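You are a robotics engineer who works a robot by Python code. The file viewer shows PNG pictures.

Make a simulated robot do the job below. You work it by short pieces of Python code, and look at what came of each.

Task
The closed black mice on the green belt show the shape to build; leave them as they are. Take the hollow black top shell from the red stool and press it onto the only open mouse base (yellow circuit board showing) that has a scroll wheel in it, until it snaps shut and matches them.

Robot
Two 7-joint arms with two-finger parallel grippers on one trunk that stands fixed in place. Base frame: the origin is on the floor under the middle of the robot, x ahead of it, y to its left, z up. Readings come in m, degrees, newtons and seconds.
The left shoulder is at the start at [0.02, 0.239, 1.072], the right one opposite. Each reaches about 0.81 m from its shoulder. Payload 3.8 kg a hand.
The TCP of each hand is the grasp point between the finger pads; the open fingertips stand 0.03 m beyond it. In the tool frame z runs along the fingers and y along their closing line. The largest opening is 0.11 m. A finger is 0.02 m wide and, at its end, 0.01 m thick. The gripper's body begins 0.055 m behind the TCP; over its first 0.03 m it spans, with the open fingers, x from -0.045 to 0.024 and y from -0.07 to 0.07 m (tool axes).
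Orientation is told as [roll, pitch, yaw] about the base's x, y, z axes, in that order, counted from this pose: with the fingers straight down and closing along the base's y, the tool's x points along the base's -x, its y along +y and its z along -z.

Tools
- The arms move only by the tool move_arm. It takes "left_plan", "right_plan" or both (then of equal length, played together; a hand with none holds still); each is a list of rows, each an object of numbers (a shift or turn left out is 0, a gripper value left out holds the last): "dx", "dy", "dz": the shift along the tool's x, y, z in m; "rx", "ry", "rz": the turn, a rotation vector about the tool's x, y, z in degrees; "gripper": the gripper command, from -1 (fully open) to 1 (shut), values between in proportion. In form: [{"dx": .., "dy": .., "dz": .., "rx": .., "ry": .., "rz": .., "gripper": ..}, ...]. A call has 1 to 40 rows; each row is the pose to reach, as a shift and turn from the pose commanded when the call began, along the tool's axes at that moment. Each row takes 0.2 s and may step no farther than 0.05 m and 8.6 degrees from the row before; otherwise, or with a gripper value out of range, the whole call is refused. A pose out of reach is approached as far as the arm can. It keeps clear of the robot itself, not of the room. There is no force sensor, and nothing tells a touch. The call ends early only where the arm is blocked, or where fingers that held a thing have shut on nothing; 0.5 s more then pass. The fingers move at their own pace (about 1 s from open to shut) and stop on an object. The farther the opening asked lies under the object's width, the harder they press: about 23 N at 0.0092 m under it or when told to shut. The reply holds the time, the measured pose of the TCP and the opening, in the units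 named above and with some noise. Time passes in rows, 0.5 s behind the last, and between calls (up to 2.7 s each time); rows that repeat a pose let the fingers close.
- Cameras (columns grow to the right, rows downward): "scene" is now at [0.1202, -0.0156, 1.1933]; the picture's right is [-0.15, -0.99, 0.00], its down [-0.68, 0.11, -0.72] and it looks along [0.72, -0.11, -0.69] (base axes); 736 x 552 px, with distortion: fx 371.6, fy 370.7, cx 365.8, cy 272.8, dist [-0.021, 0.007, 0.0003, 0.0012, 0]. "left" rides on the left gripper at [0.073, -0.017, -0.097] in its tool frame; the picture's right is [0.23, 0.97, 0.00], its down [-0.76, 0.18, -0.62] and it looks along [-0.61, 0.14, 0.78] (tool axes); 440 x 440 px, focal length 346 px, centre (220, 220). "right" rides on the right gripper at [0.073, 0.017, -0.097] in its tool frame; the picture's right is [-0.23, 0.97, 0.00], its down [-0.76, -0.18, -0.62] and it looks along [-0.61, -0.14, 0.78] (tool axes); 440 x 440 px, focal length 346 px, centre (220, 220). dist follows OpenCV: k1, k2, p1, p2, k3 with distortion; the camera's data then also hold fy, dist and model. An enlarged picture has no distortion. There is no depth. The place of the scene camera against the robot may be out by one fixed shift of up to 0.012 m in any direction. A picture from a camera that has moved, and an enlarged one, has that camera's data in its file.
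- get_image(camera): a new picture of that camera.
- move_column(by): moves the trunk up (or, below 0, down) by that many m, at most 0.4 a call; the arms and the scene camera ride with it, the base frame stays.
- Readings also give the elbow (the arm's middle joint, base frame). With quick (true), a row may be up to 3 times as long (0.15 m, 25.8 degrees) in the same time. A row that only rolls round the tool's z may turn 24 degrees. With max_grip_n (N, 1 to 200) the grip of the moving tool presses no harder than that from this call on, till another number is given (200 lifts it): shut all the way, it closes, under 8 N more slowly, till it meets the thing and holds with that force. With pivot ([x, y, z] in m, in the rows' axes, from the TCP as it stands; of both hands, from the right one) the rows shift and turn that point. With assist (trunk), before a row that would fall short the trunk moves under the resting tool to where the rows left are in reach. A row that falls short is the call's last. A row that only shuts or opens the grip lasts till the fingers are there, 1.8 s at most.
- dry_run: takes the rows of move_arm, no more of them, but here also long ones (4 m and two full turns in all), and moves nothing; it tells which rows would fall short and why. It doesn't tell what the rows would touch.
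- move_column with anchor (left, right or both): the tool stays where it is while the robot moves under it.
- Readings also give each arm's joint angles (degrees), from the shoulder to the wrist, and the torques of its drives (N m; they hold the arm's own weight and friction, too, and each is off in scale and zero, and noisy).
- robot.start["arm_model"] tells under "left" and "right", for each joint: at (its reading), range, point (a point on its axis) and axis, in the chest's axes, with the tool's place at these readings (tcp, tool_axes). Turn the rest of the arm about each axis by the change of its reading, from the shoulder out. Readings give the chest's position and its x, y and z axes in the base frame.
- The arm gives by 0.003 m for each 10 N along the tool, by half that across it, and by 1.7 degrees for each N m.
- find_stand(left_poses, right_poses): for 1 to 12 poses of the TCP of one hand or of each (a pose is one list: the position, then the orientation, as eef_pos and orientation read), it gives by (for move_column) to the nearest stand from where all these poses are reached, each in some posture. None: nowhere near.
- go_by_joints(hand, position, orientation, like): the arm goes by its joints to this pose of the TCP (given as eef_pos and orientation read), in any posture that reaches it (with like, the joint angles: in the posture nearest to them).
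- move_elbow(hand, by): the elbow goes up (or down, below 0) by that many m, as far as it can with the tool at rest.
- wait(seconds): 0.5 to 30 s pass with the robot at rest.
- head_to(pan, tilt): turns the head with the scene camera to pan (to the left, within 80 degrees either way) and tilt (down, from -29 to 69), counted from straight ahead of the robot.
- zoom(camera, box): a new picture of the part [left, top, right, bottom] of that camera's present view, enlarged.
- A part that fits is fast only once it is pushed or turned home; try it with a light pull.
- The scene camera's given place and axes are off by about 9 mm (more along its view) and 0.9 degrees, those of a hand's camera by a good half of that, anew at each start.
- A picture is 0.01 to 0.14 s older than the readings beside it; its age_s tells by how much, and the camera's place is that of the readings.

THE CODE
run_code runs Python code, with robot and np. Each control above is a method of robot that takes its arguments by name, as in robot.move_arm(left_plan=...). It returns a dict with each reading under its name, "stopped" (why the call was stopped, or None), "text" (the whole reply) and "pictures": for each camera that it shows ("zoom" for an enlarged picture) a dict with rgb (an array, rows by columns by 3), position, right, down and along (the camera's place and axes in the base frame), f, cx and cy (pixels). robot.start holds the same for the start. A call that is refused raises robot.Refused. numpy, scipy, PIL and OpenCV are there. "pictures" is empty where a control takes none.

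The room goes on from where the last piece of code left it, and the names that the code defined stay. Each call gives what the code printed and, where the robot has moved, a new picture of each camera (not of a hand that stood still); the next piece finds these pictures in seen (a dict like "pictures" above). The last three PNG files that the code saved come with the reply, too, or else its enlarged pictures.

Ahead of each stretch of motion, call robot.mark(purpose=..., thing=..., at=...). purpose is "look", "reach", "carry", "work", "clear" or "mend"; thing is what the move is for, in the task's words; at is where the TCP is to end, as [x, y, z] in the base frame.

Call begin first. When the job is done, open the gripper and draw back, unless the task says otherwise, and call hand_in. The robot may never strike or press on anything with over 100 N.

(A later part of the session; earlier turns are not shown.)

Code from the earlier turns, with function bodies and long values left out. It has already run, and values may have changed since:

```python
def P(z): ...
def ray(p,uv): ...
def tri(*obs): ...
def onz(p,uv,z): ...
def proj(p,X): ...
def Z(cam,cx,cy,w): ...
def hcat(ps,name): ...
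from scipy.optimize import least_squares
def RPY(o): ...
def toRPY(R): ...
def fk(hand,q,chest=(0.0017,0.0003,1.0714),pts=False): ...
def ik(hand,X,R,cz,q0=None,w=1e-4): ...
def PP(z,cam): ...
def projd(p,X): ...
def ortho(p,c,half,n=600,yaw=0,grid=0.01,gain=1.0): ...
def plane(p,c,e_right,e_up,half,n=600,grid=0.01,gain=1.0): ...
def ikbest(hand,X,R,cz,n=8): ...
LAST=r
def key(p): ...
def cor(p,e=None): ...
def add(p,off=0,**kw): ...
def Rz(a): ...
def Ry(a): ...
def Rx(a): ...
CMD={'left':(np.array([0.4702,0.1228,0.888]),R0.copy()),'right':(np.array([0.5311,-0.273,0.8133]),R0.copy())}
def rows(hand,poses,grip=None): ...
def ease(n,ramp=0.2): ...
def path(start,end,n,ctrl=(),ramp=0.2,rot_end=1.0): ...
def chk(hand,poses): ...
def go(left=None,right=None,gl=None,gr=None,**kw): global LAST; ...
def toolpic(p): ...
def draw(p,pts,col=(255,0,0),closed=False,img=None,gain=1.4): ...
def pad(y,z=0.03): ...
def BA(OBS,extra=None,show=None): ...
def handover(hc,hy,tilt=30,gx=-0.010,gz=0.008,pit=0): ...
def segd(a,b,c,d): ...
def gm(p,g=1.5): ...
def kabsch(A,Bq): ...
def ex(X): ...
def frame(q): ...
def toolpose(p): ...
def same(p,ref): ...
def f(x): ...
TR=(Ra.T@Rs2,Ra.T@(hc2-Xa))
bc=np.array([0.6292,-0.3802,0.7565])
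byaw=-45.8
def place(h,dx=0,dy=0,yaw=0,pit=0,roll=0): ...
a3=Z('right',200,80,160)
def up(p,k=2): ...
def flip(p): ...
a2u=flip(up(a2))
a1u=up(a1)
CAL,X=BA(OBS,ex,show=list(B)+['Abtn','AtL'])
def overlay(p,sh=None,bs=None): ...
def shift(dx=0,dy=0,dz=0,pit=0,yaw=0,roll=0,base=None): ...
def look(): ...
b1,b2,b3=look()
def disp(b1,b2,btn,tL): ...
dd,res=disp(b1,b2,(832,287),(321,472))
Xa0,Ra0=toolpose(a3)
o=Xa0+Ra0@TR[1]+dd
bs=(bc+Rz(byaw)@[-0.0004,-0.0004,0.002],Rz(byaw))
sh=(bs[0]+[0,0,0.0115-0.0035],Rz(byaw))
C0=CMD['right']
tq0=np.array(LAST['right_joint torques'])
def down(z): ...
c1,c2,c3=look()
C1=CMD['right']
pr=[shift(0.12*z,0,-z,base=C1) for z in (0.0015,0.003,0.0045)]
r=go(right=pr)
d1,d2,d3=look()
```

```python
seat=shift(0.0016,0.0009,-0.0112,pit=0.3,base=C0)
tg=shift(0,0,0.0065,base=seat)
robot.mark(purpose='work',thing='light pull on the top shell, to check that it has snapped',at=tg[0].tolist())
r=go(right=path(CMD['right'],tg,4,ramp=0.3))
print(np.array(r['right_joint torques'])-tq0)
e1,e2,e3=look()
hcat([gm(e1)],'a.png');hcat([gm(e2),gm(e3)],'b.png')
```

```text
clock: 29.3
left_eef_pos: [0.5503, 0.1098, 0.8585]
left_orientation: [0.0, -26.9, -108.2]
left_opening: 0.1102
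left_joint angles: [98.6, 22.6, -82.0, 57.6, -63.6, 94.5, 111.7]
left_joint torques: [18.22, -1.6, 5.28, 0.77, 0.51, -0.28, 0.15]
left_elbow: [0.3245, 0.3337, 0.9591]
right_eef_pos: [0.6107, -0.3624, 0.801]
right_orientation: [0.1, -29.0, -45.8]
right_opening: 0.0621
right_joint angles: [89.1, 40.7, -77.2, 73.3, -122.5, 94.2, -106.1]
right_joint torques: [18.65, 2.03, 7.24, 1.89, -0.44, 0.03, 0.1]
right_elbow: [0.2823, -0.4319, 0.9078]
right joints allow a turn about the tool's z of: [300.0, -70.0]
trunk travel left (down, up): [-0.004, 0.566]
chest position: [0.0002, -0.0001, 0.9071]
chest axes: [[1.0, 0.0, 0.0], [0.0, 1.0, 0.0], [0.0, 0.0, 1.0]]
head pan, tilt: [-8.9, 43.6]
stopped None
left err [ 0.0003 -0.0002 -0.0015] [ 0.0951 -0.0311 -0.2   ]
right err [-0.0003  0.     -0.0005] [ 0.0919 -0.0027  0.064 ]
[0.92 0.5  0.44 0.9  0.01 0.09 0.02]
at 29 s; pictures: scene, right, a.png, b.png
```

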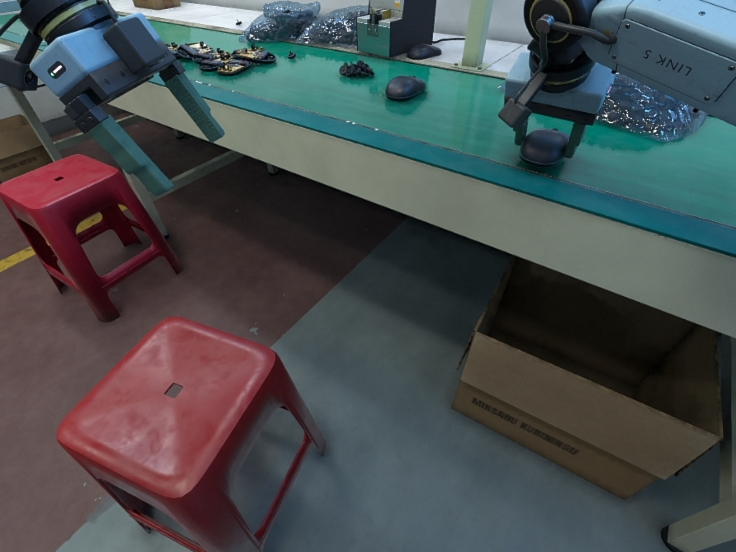

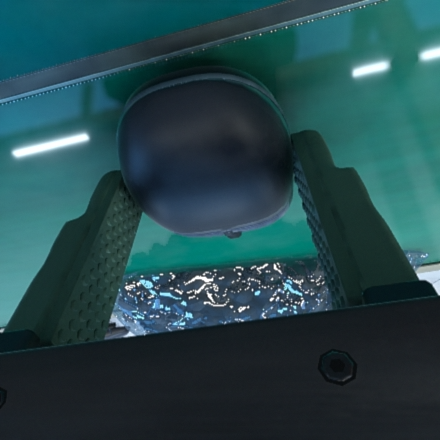

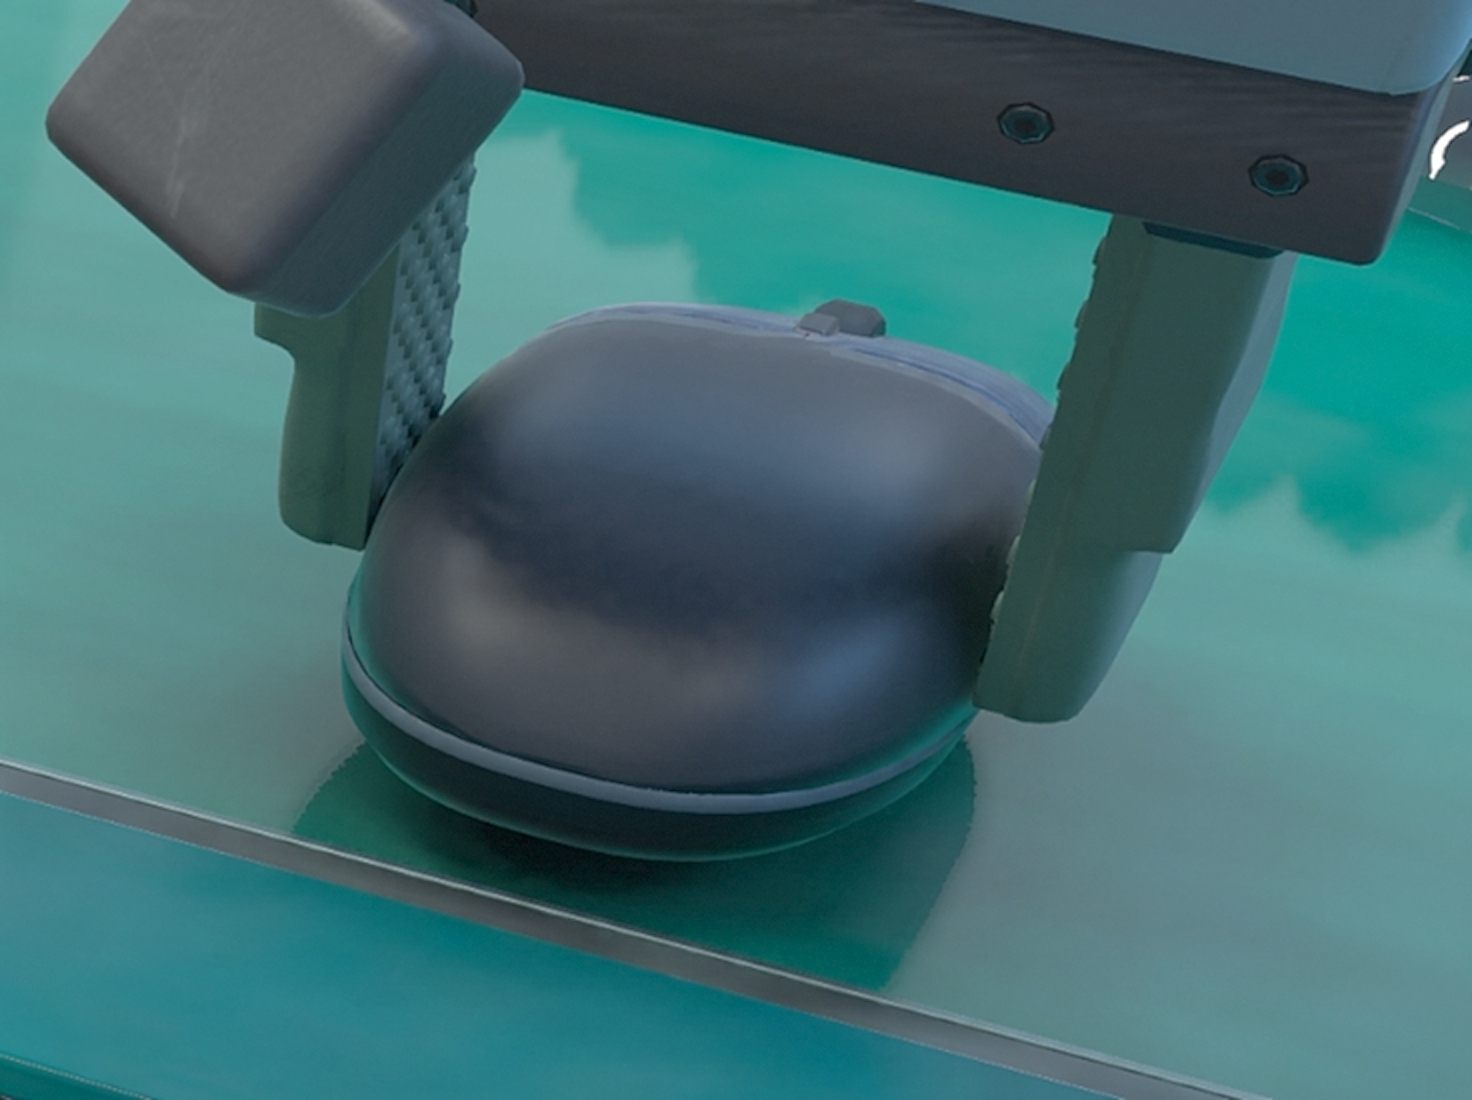

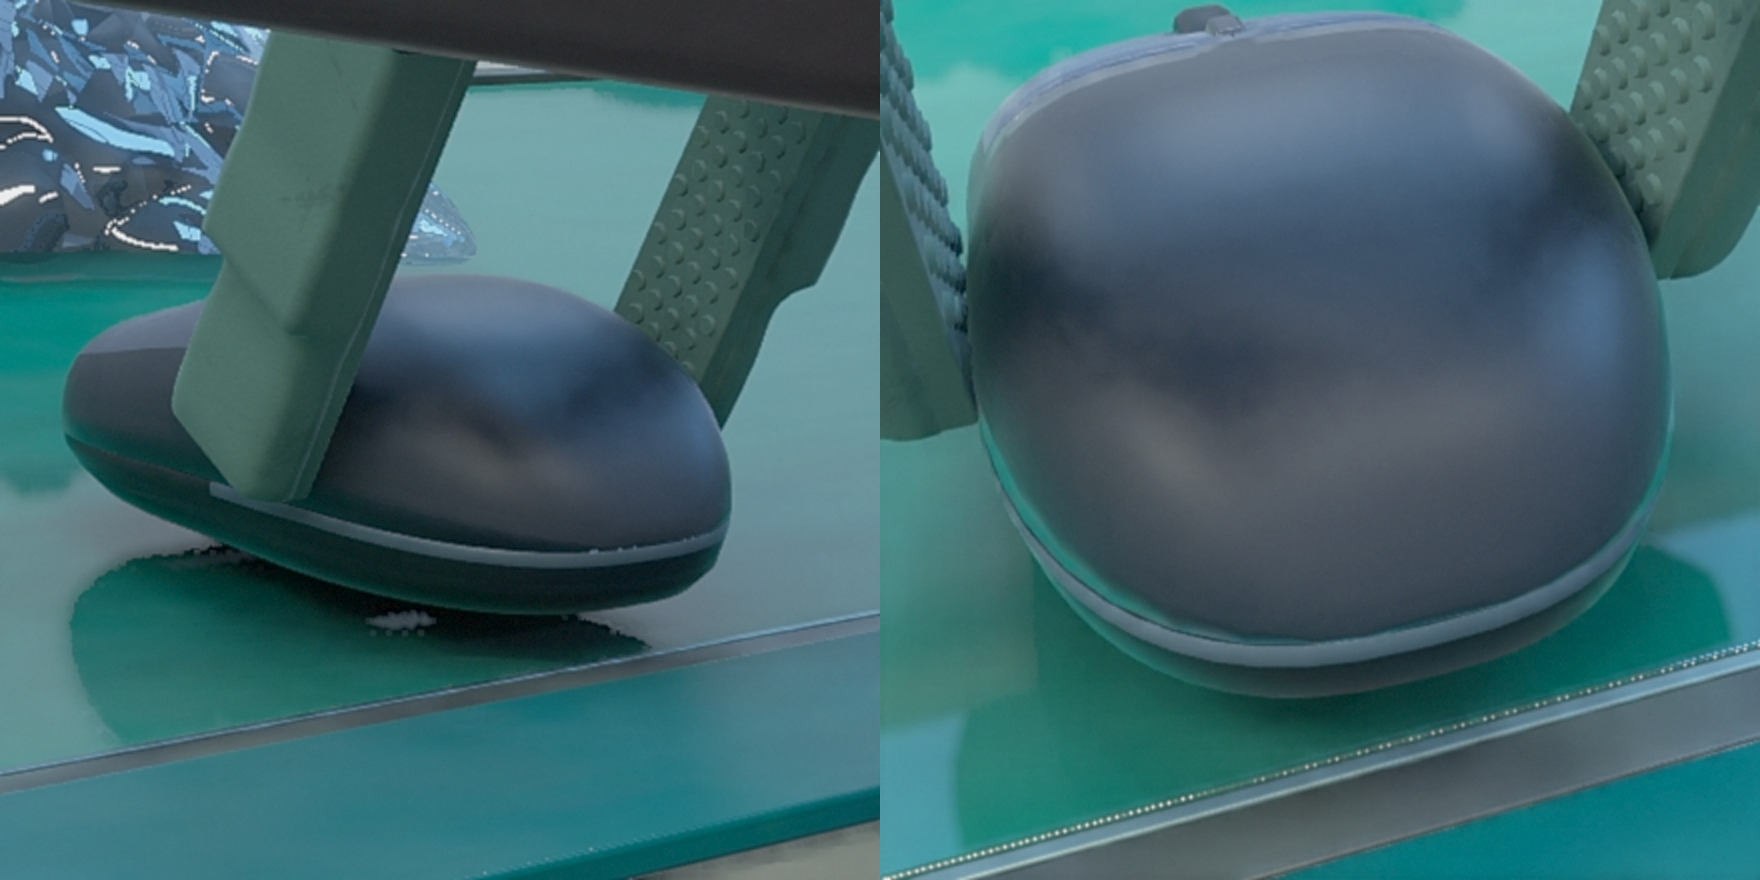

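```python
tg=shift(0,0,-0.0072)
robot.mark(purpose='carry',thing='closed mouse, back down on the green belt',at=tg[0].tolist())
r=go(right=path(CMD['right'],tg,3,ramp=0.3))
Xc,Rc=CMD['right'];end=(Xc+Rz(byaw)@[-0.07,0,0.12],Rc)
pr=[CMD['right']]+path(CMD['right'],end,7,ramp=0.4)
dr=robot.dry_run(right_plan=rows('right',pr))['text'];print(dr);assert 'every row' in dr
robot.mark(purpose='clear',thing='closed mouse',at=end[0].tolist())
r=go(right=pr,gr=[-0.55,-0.75,-0.9]+[-1]*5)
f1=Z('scene',545,152,90);f2=Z('scene',405,88,80);f3=flip(up(Z('left',302,302,74)))
hcat([gm(f1),gm(f2)],'a.png');hcat([gm(f3)],'b.png')
```

```text
clock: 30.1
left_eef_pos: [0.5503, 0.1098, 0.8584]
left_orientation: [0.0, -26.9, -108.2]
left_opening: 0.1102
left_joint angles: [98.6, 22.6, -82.0, 57.6, -63.6, 94.5, 111.7]
left_joint torques: [18.09, -1.82, 4.97, 0.84, 0.52, -0.15, 0.08]
left_elbow: [0.3245, 0.3337, 0.9591]
right_eef_pos: [0.6113, -0.3638, 0.792]
right_orientation: [0.2, -29.0, -45.8]
right_opening: 0.0621
right_joint angles: [88.4, 40.9, -77.4, 73.5, -122.8, 93.5, -105.7]
right_joint torques: [18.05, 2.12, 6.8, 1.87, -0.47, 0.05, 0.07]
right_elbow: [0.2837, -0.4268, 0.9046]
right joints allow a turn about the tool's z of: [300.0, -70.0]
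trunk travel left (down, up): [-0.004, 0.566]
chest position: [0.0002, -0.0001, 0.9072]
chest axes: [[1.0, 0.0, 0.0], [0.0, 1.0, 0.0], [0.0, 0.0, 1.0]]
head pan, tilt: [-8.9, 43.6]
stopped None
left err [ 0.0003 -0.0002 -0.0016] [ 0.0951 -0.0311 -0.2   ]
right err [ 0.0003 -0.0014 -0.0023] [ 0.1528 -0.0654  0.1125]
every row is in reach
clock: 32.6
left_eef_pos: [0.5503, 0.1098, 0.8583]
left_orientation: [0.0, -26.9, -108.2]
left_opening: 0.1102
left_joint angles: [98.5, 22.7, -82.1, 57.7, -63.7, 94.4, 111.7]
left_joint torques: [18.35, -1.39, 5.22, 0.94, 0.43, -0.23, 0.12]
left_elbow: [0.3239, 0.3369, 0.959]
right_eef_pos: [0.5609, -0.3138, 0.9135]
right_orientation: [0.1, -29.0, -45.8]
right_opening: 0.1098
right_joint angles: [105.6, 40.0, -83.2, 82.2, -110.3, 105.9, -98.7]
right_joint torques: [16.82, 0.04, 7.26, -0.12, -0.3, 0.02, 0.09]
right_elbow: [0.2778, -0.4228, 0.9815]
right joints allow a turn about the tool's z of: [270.0, -70.0]
trunk travel left (down, up): [-0.004, 0.566]
chest position: [-0.0008, 0.0001, 0.9079]
chest axes: [[1.0, 0.0, 0.0], [0.0, 1.0, 0.0], [0.0, 0.0, 1.0]]
head pan, tilt: [-8.9, 43.6]
stopped None
left err [ 0.0003 -0.0002 -0.0017] [ 0.0951 -0.0311 -0.2   ]
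right err [-0.0013 -0.0016 -0.0008] [ 0.0919 -0.0027  0.064 ]
at 33 s; pictures: scene, right, a.png, b.png
```

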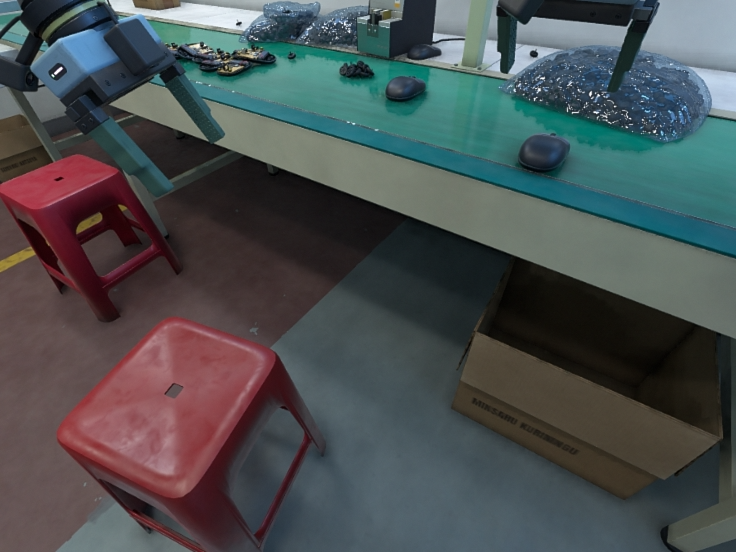

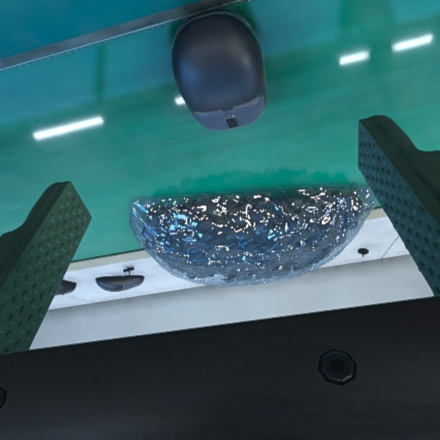

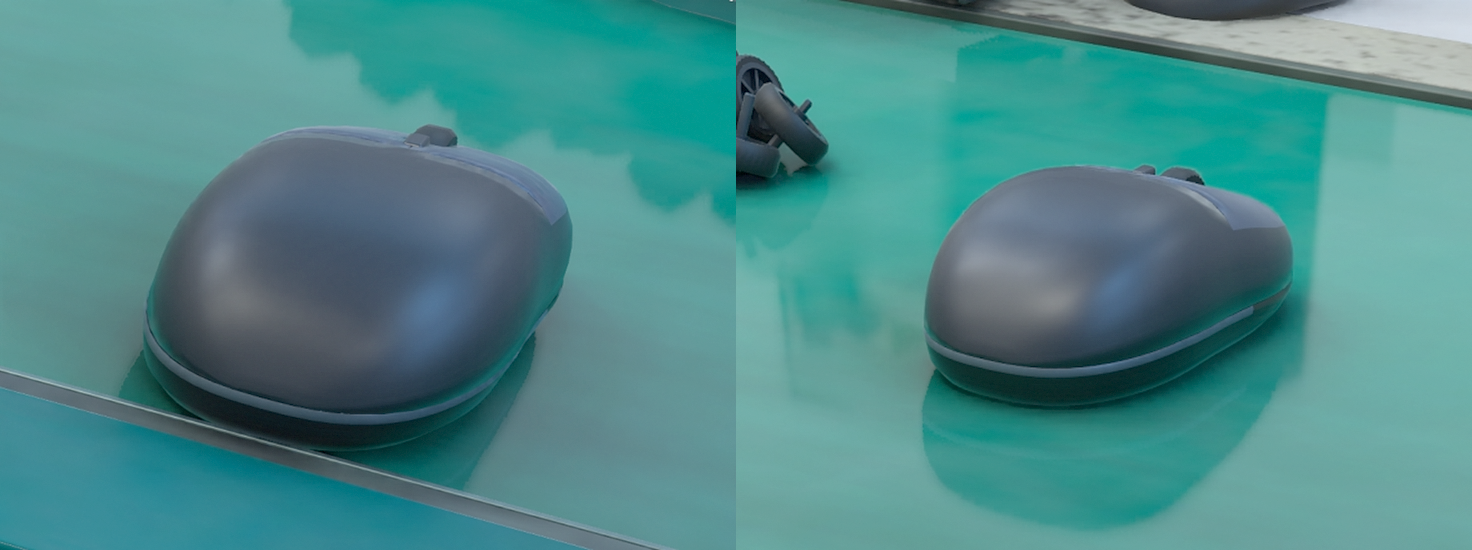

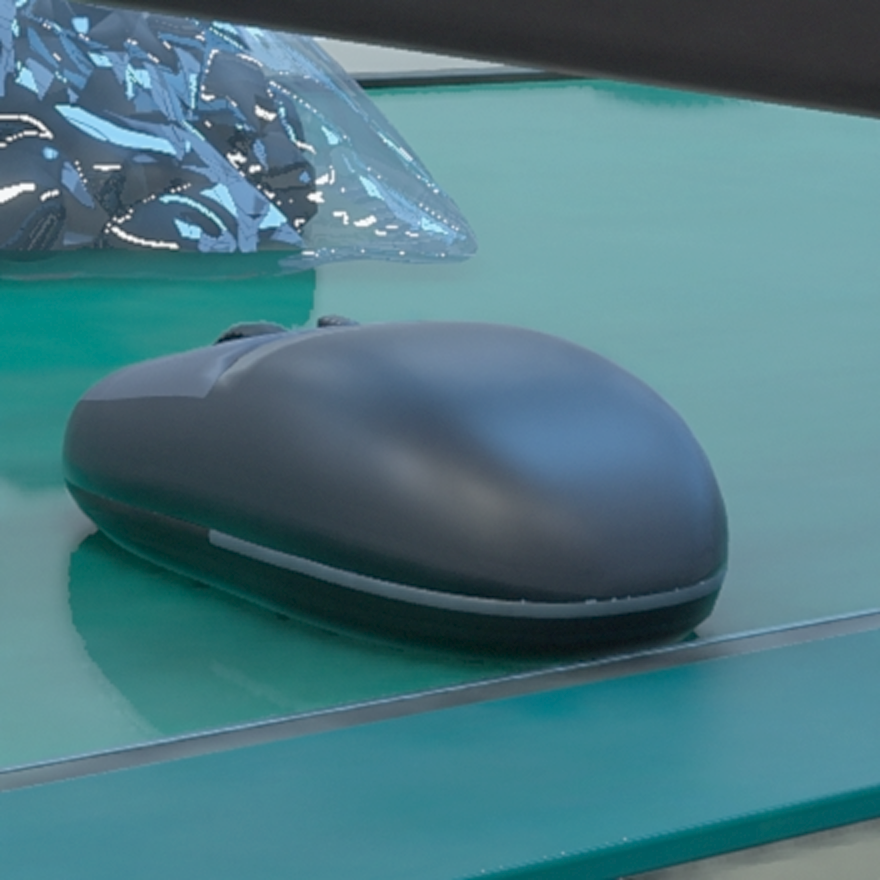

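Request:
hand_in()

```text
Handed in.
```

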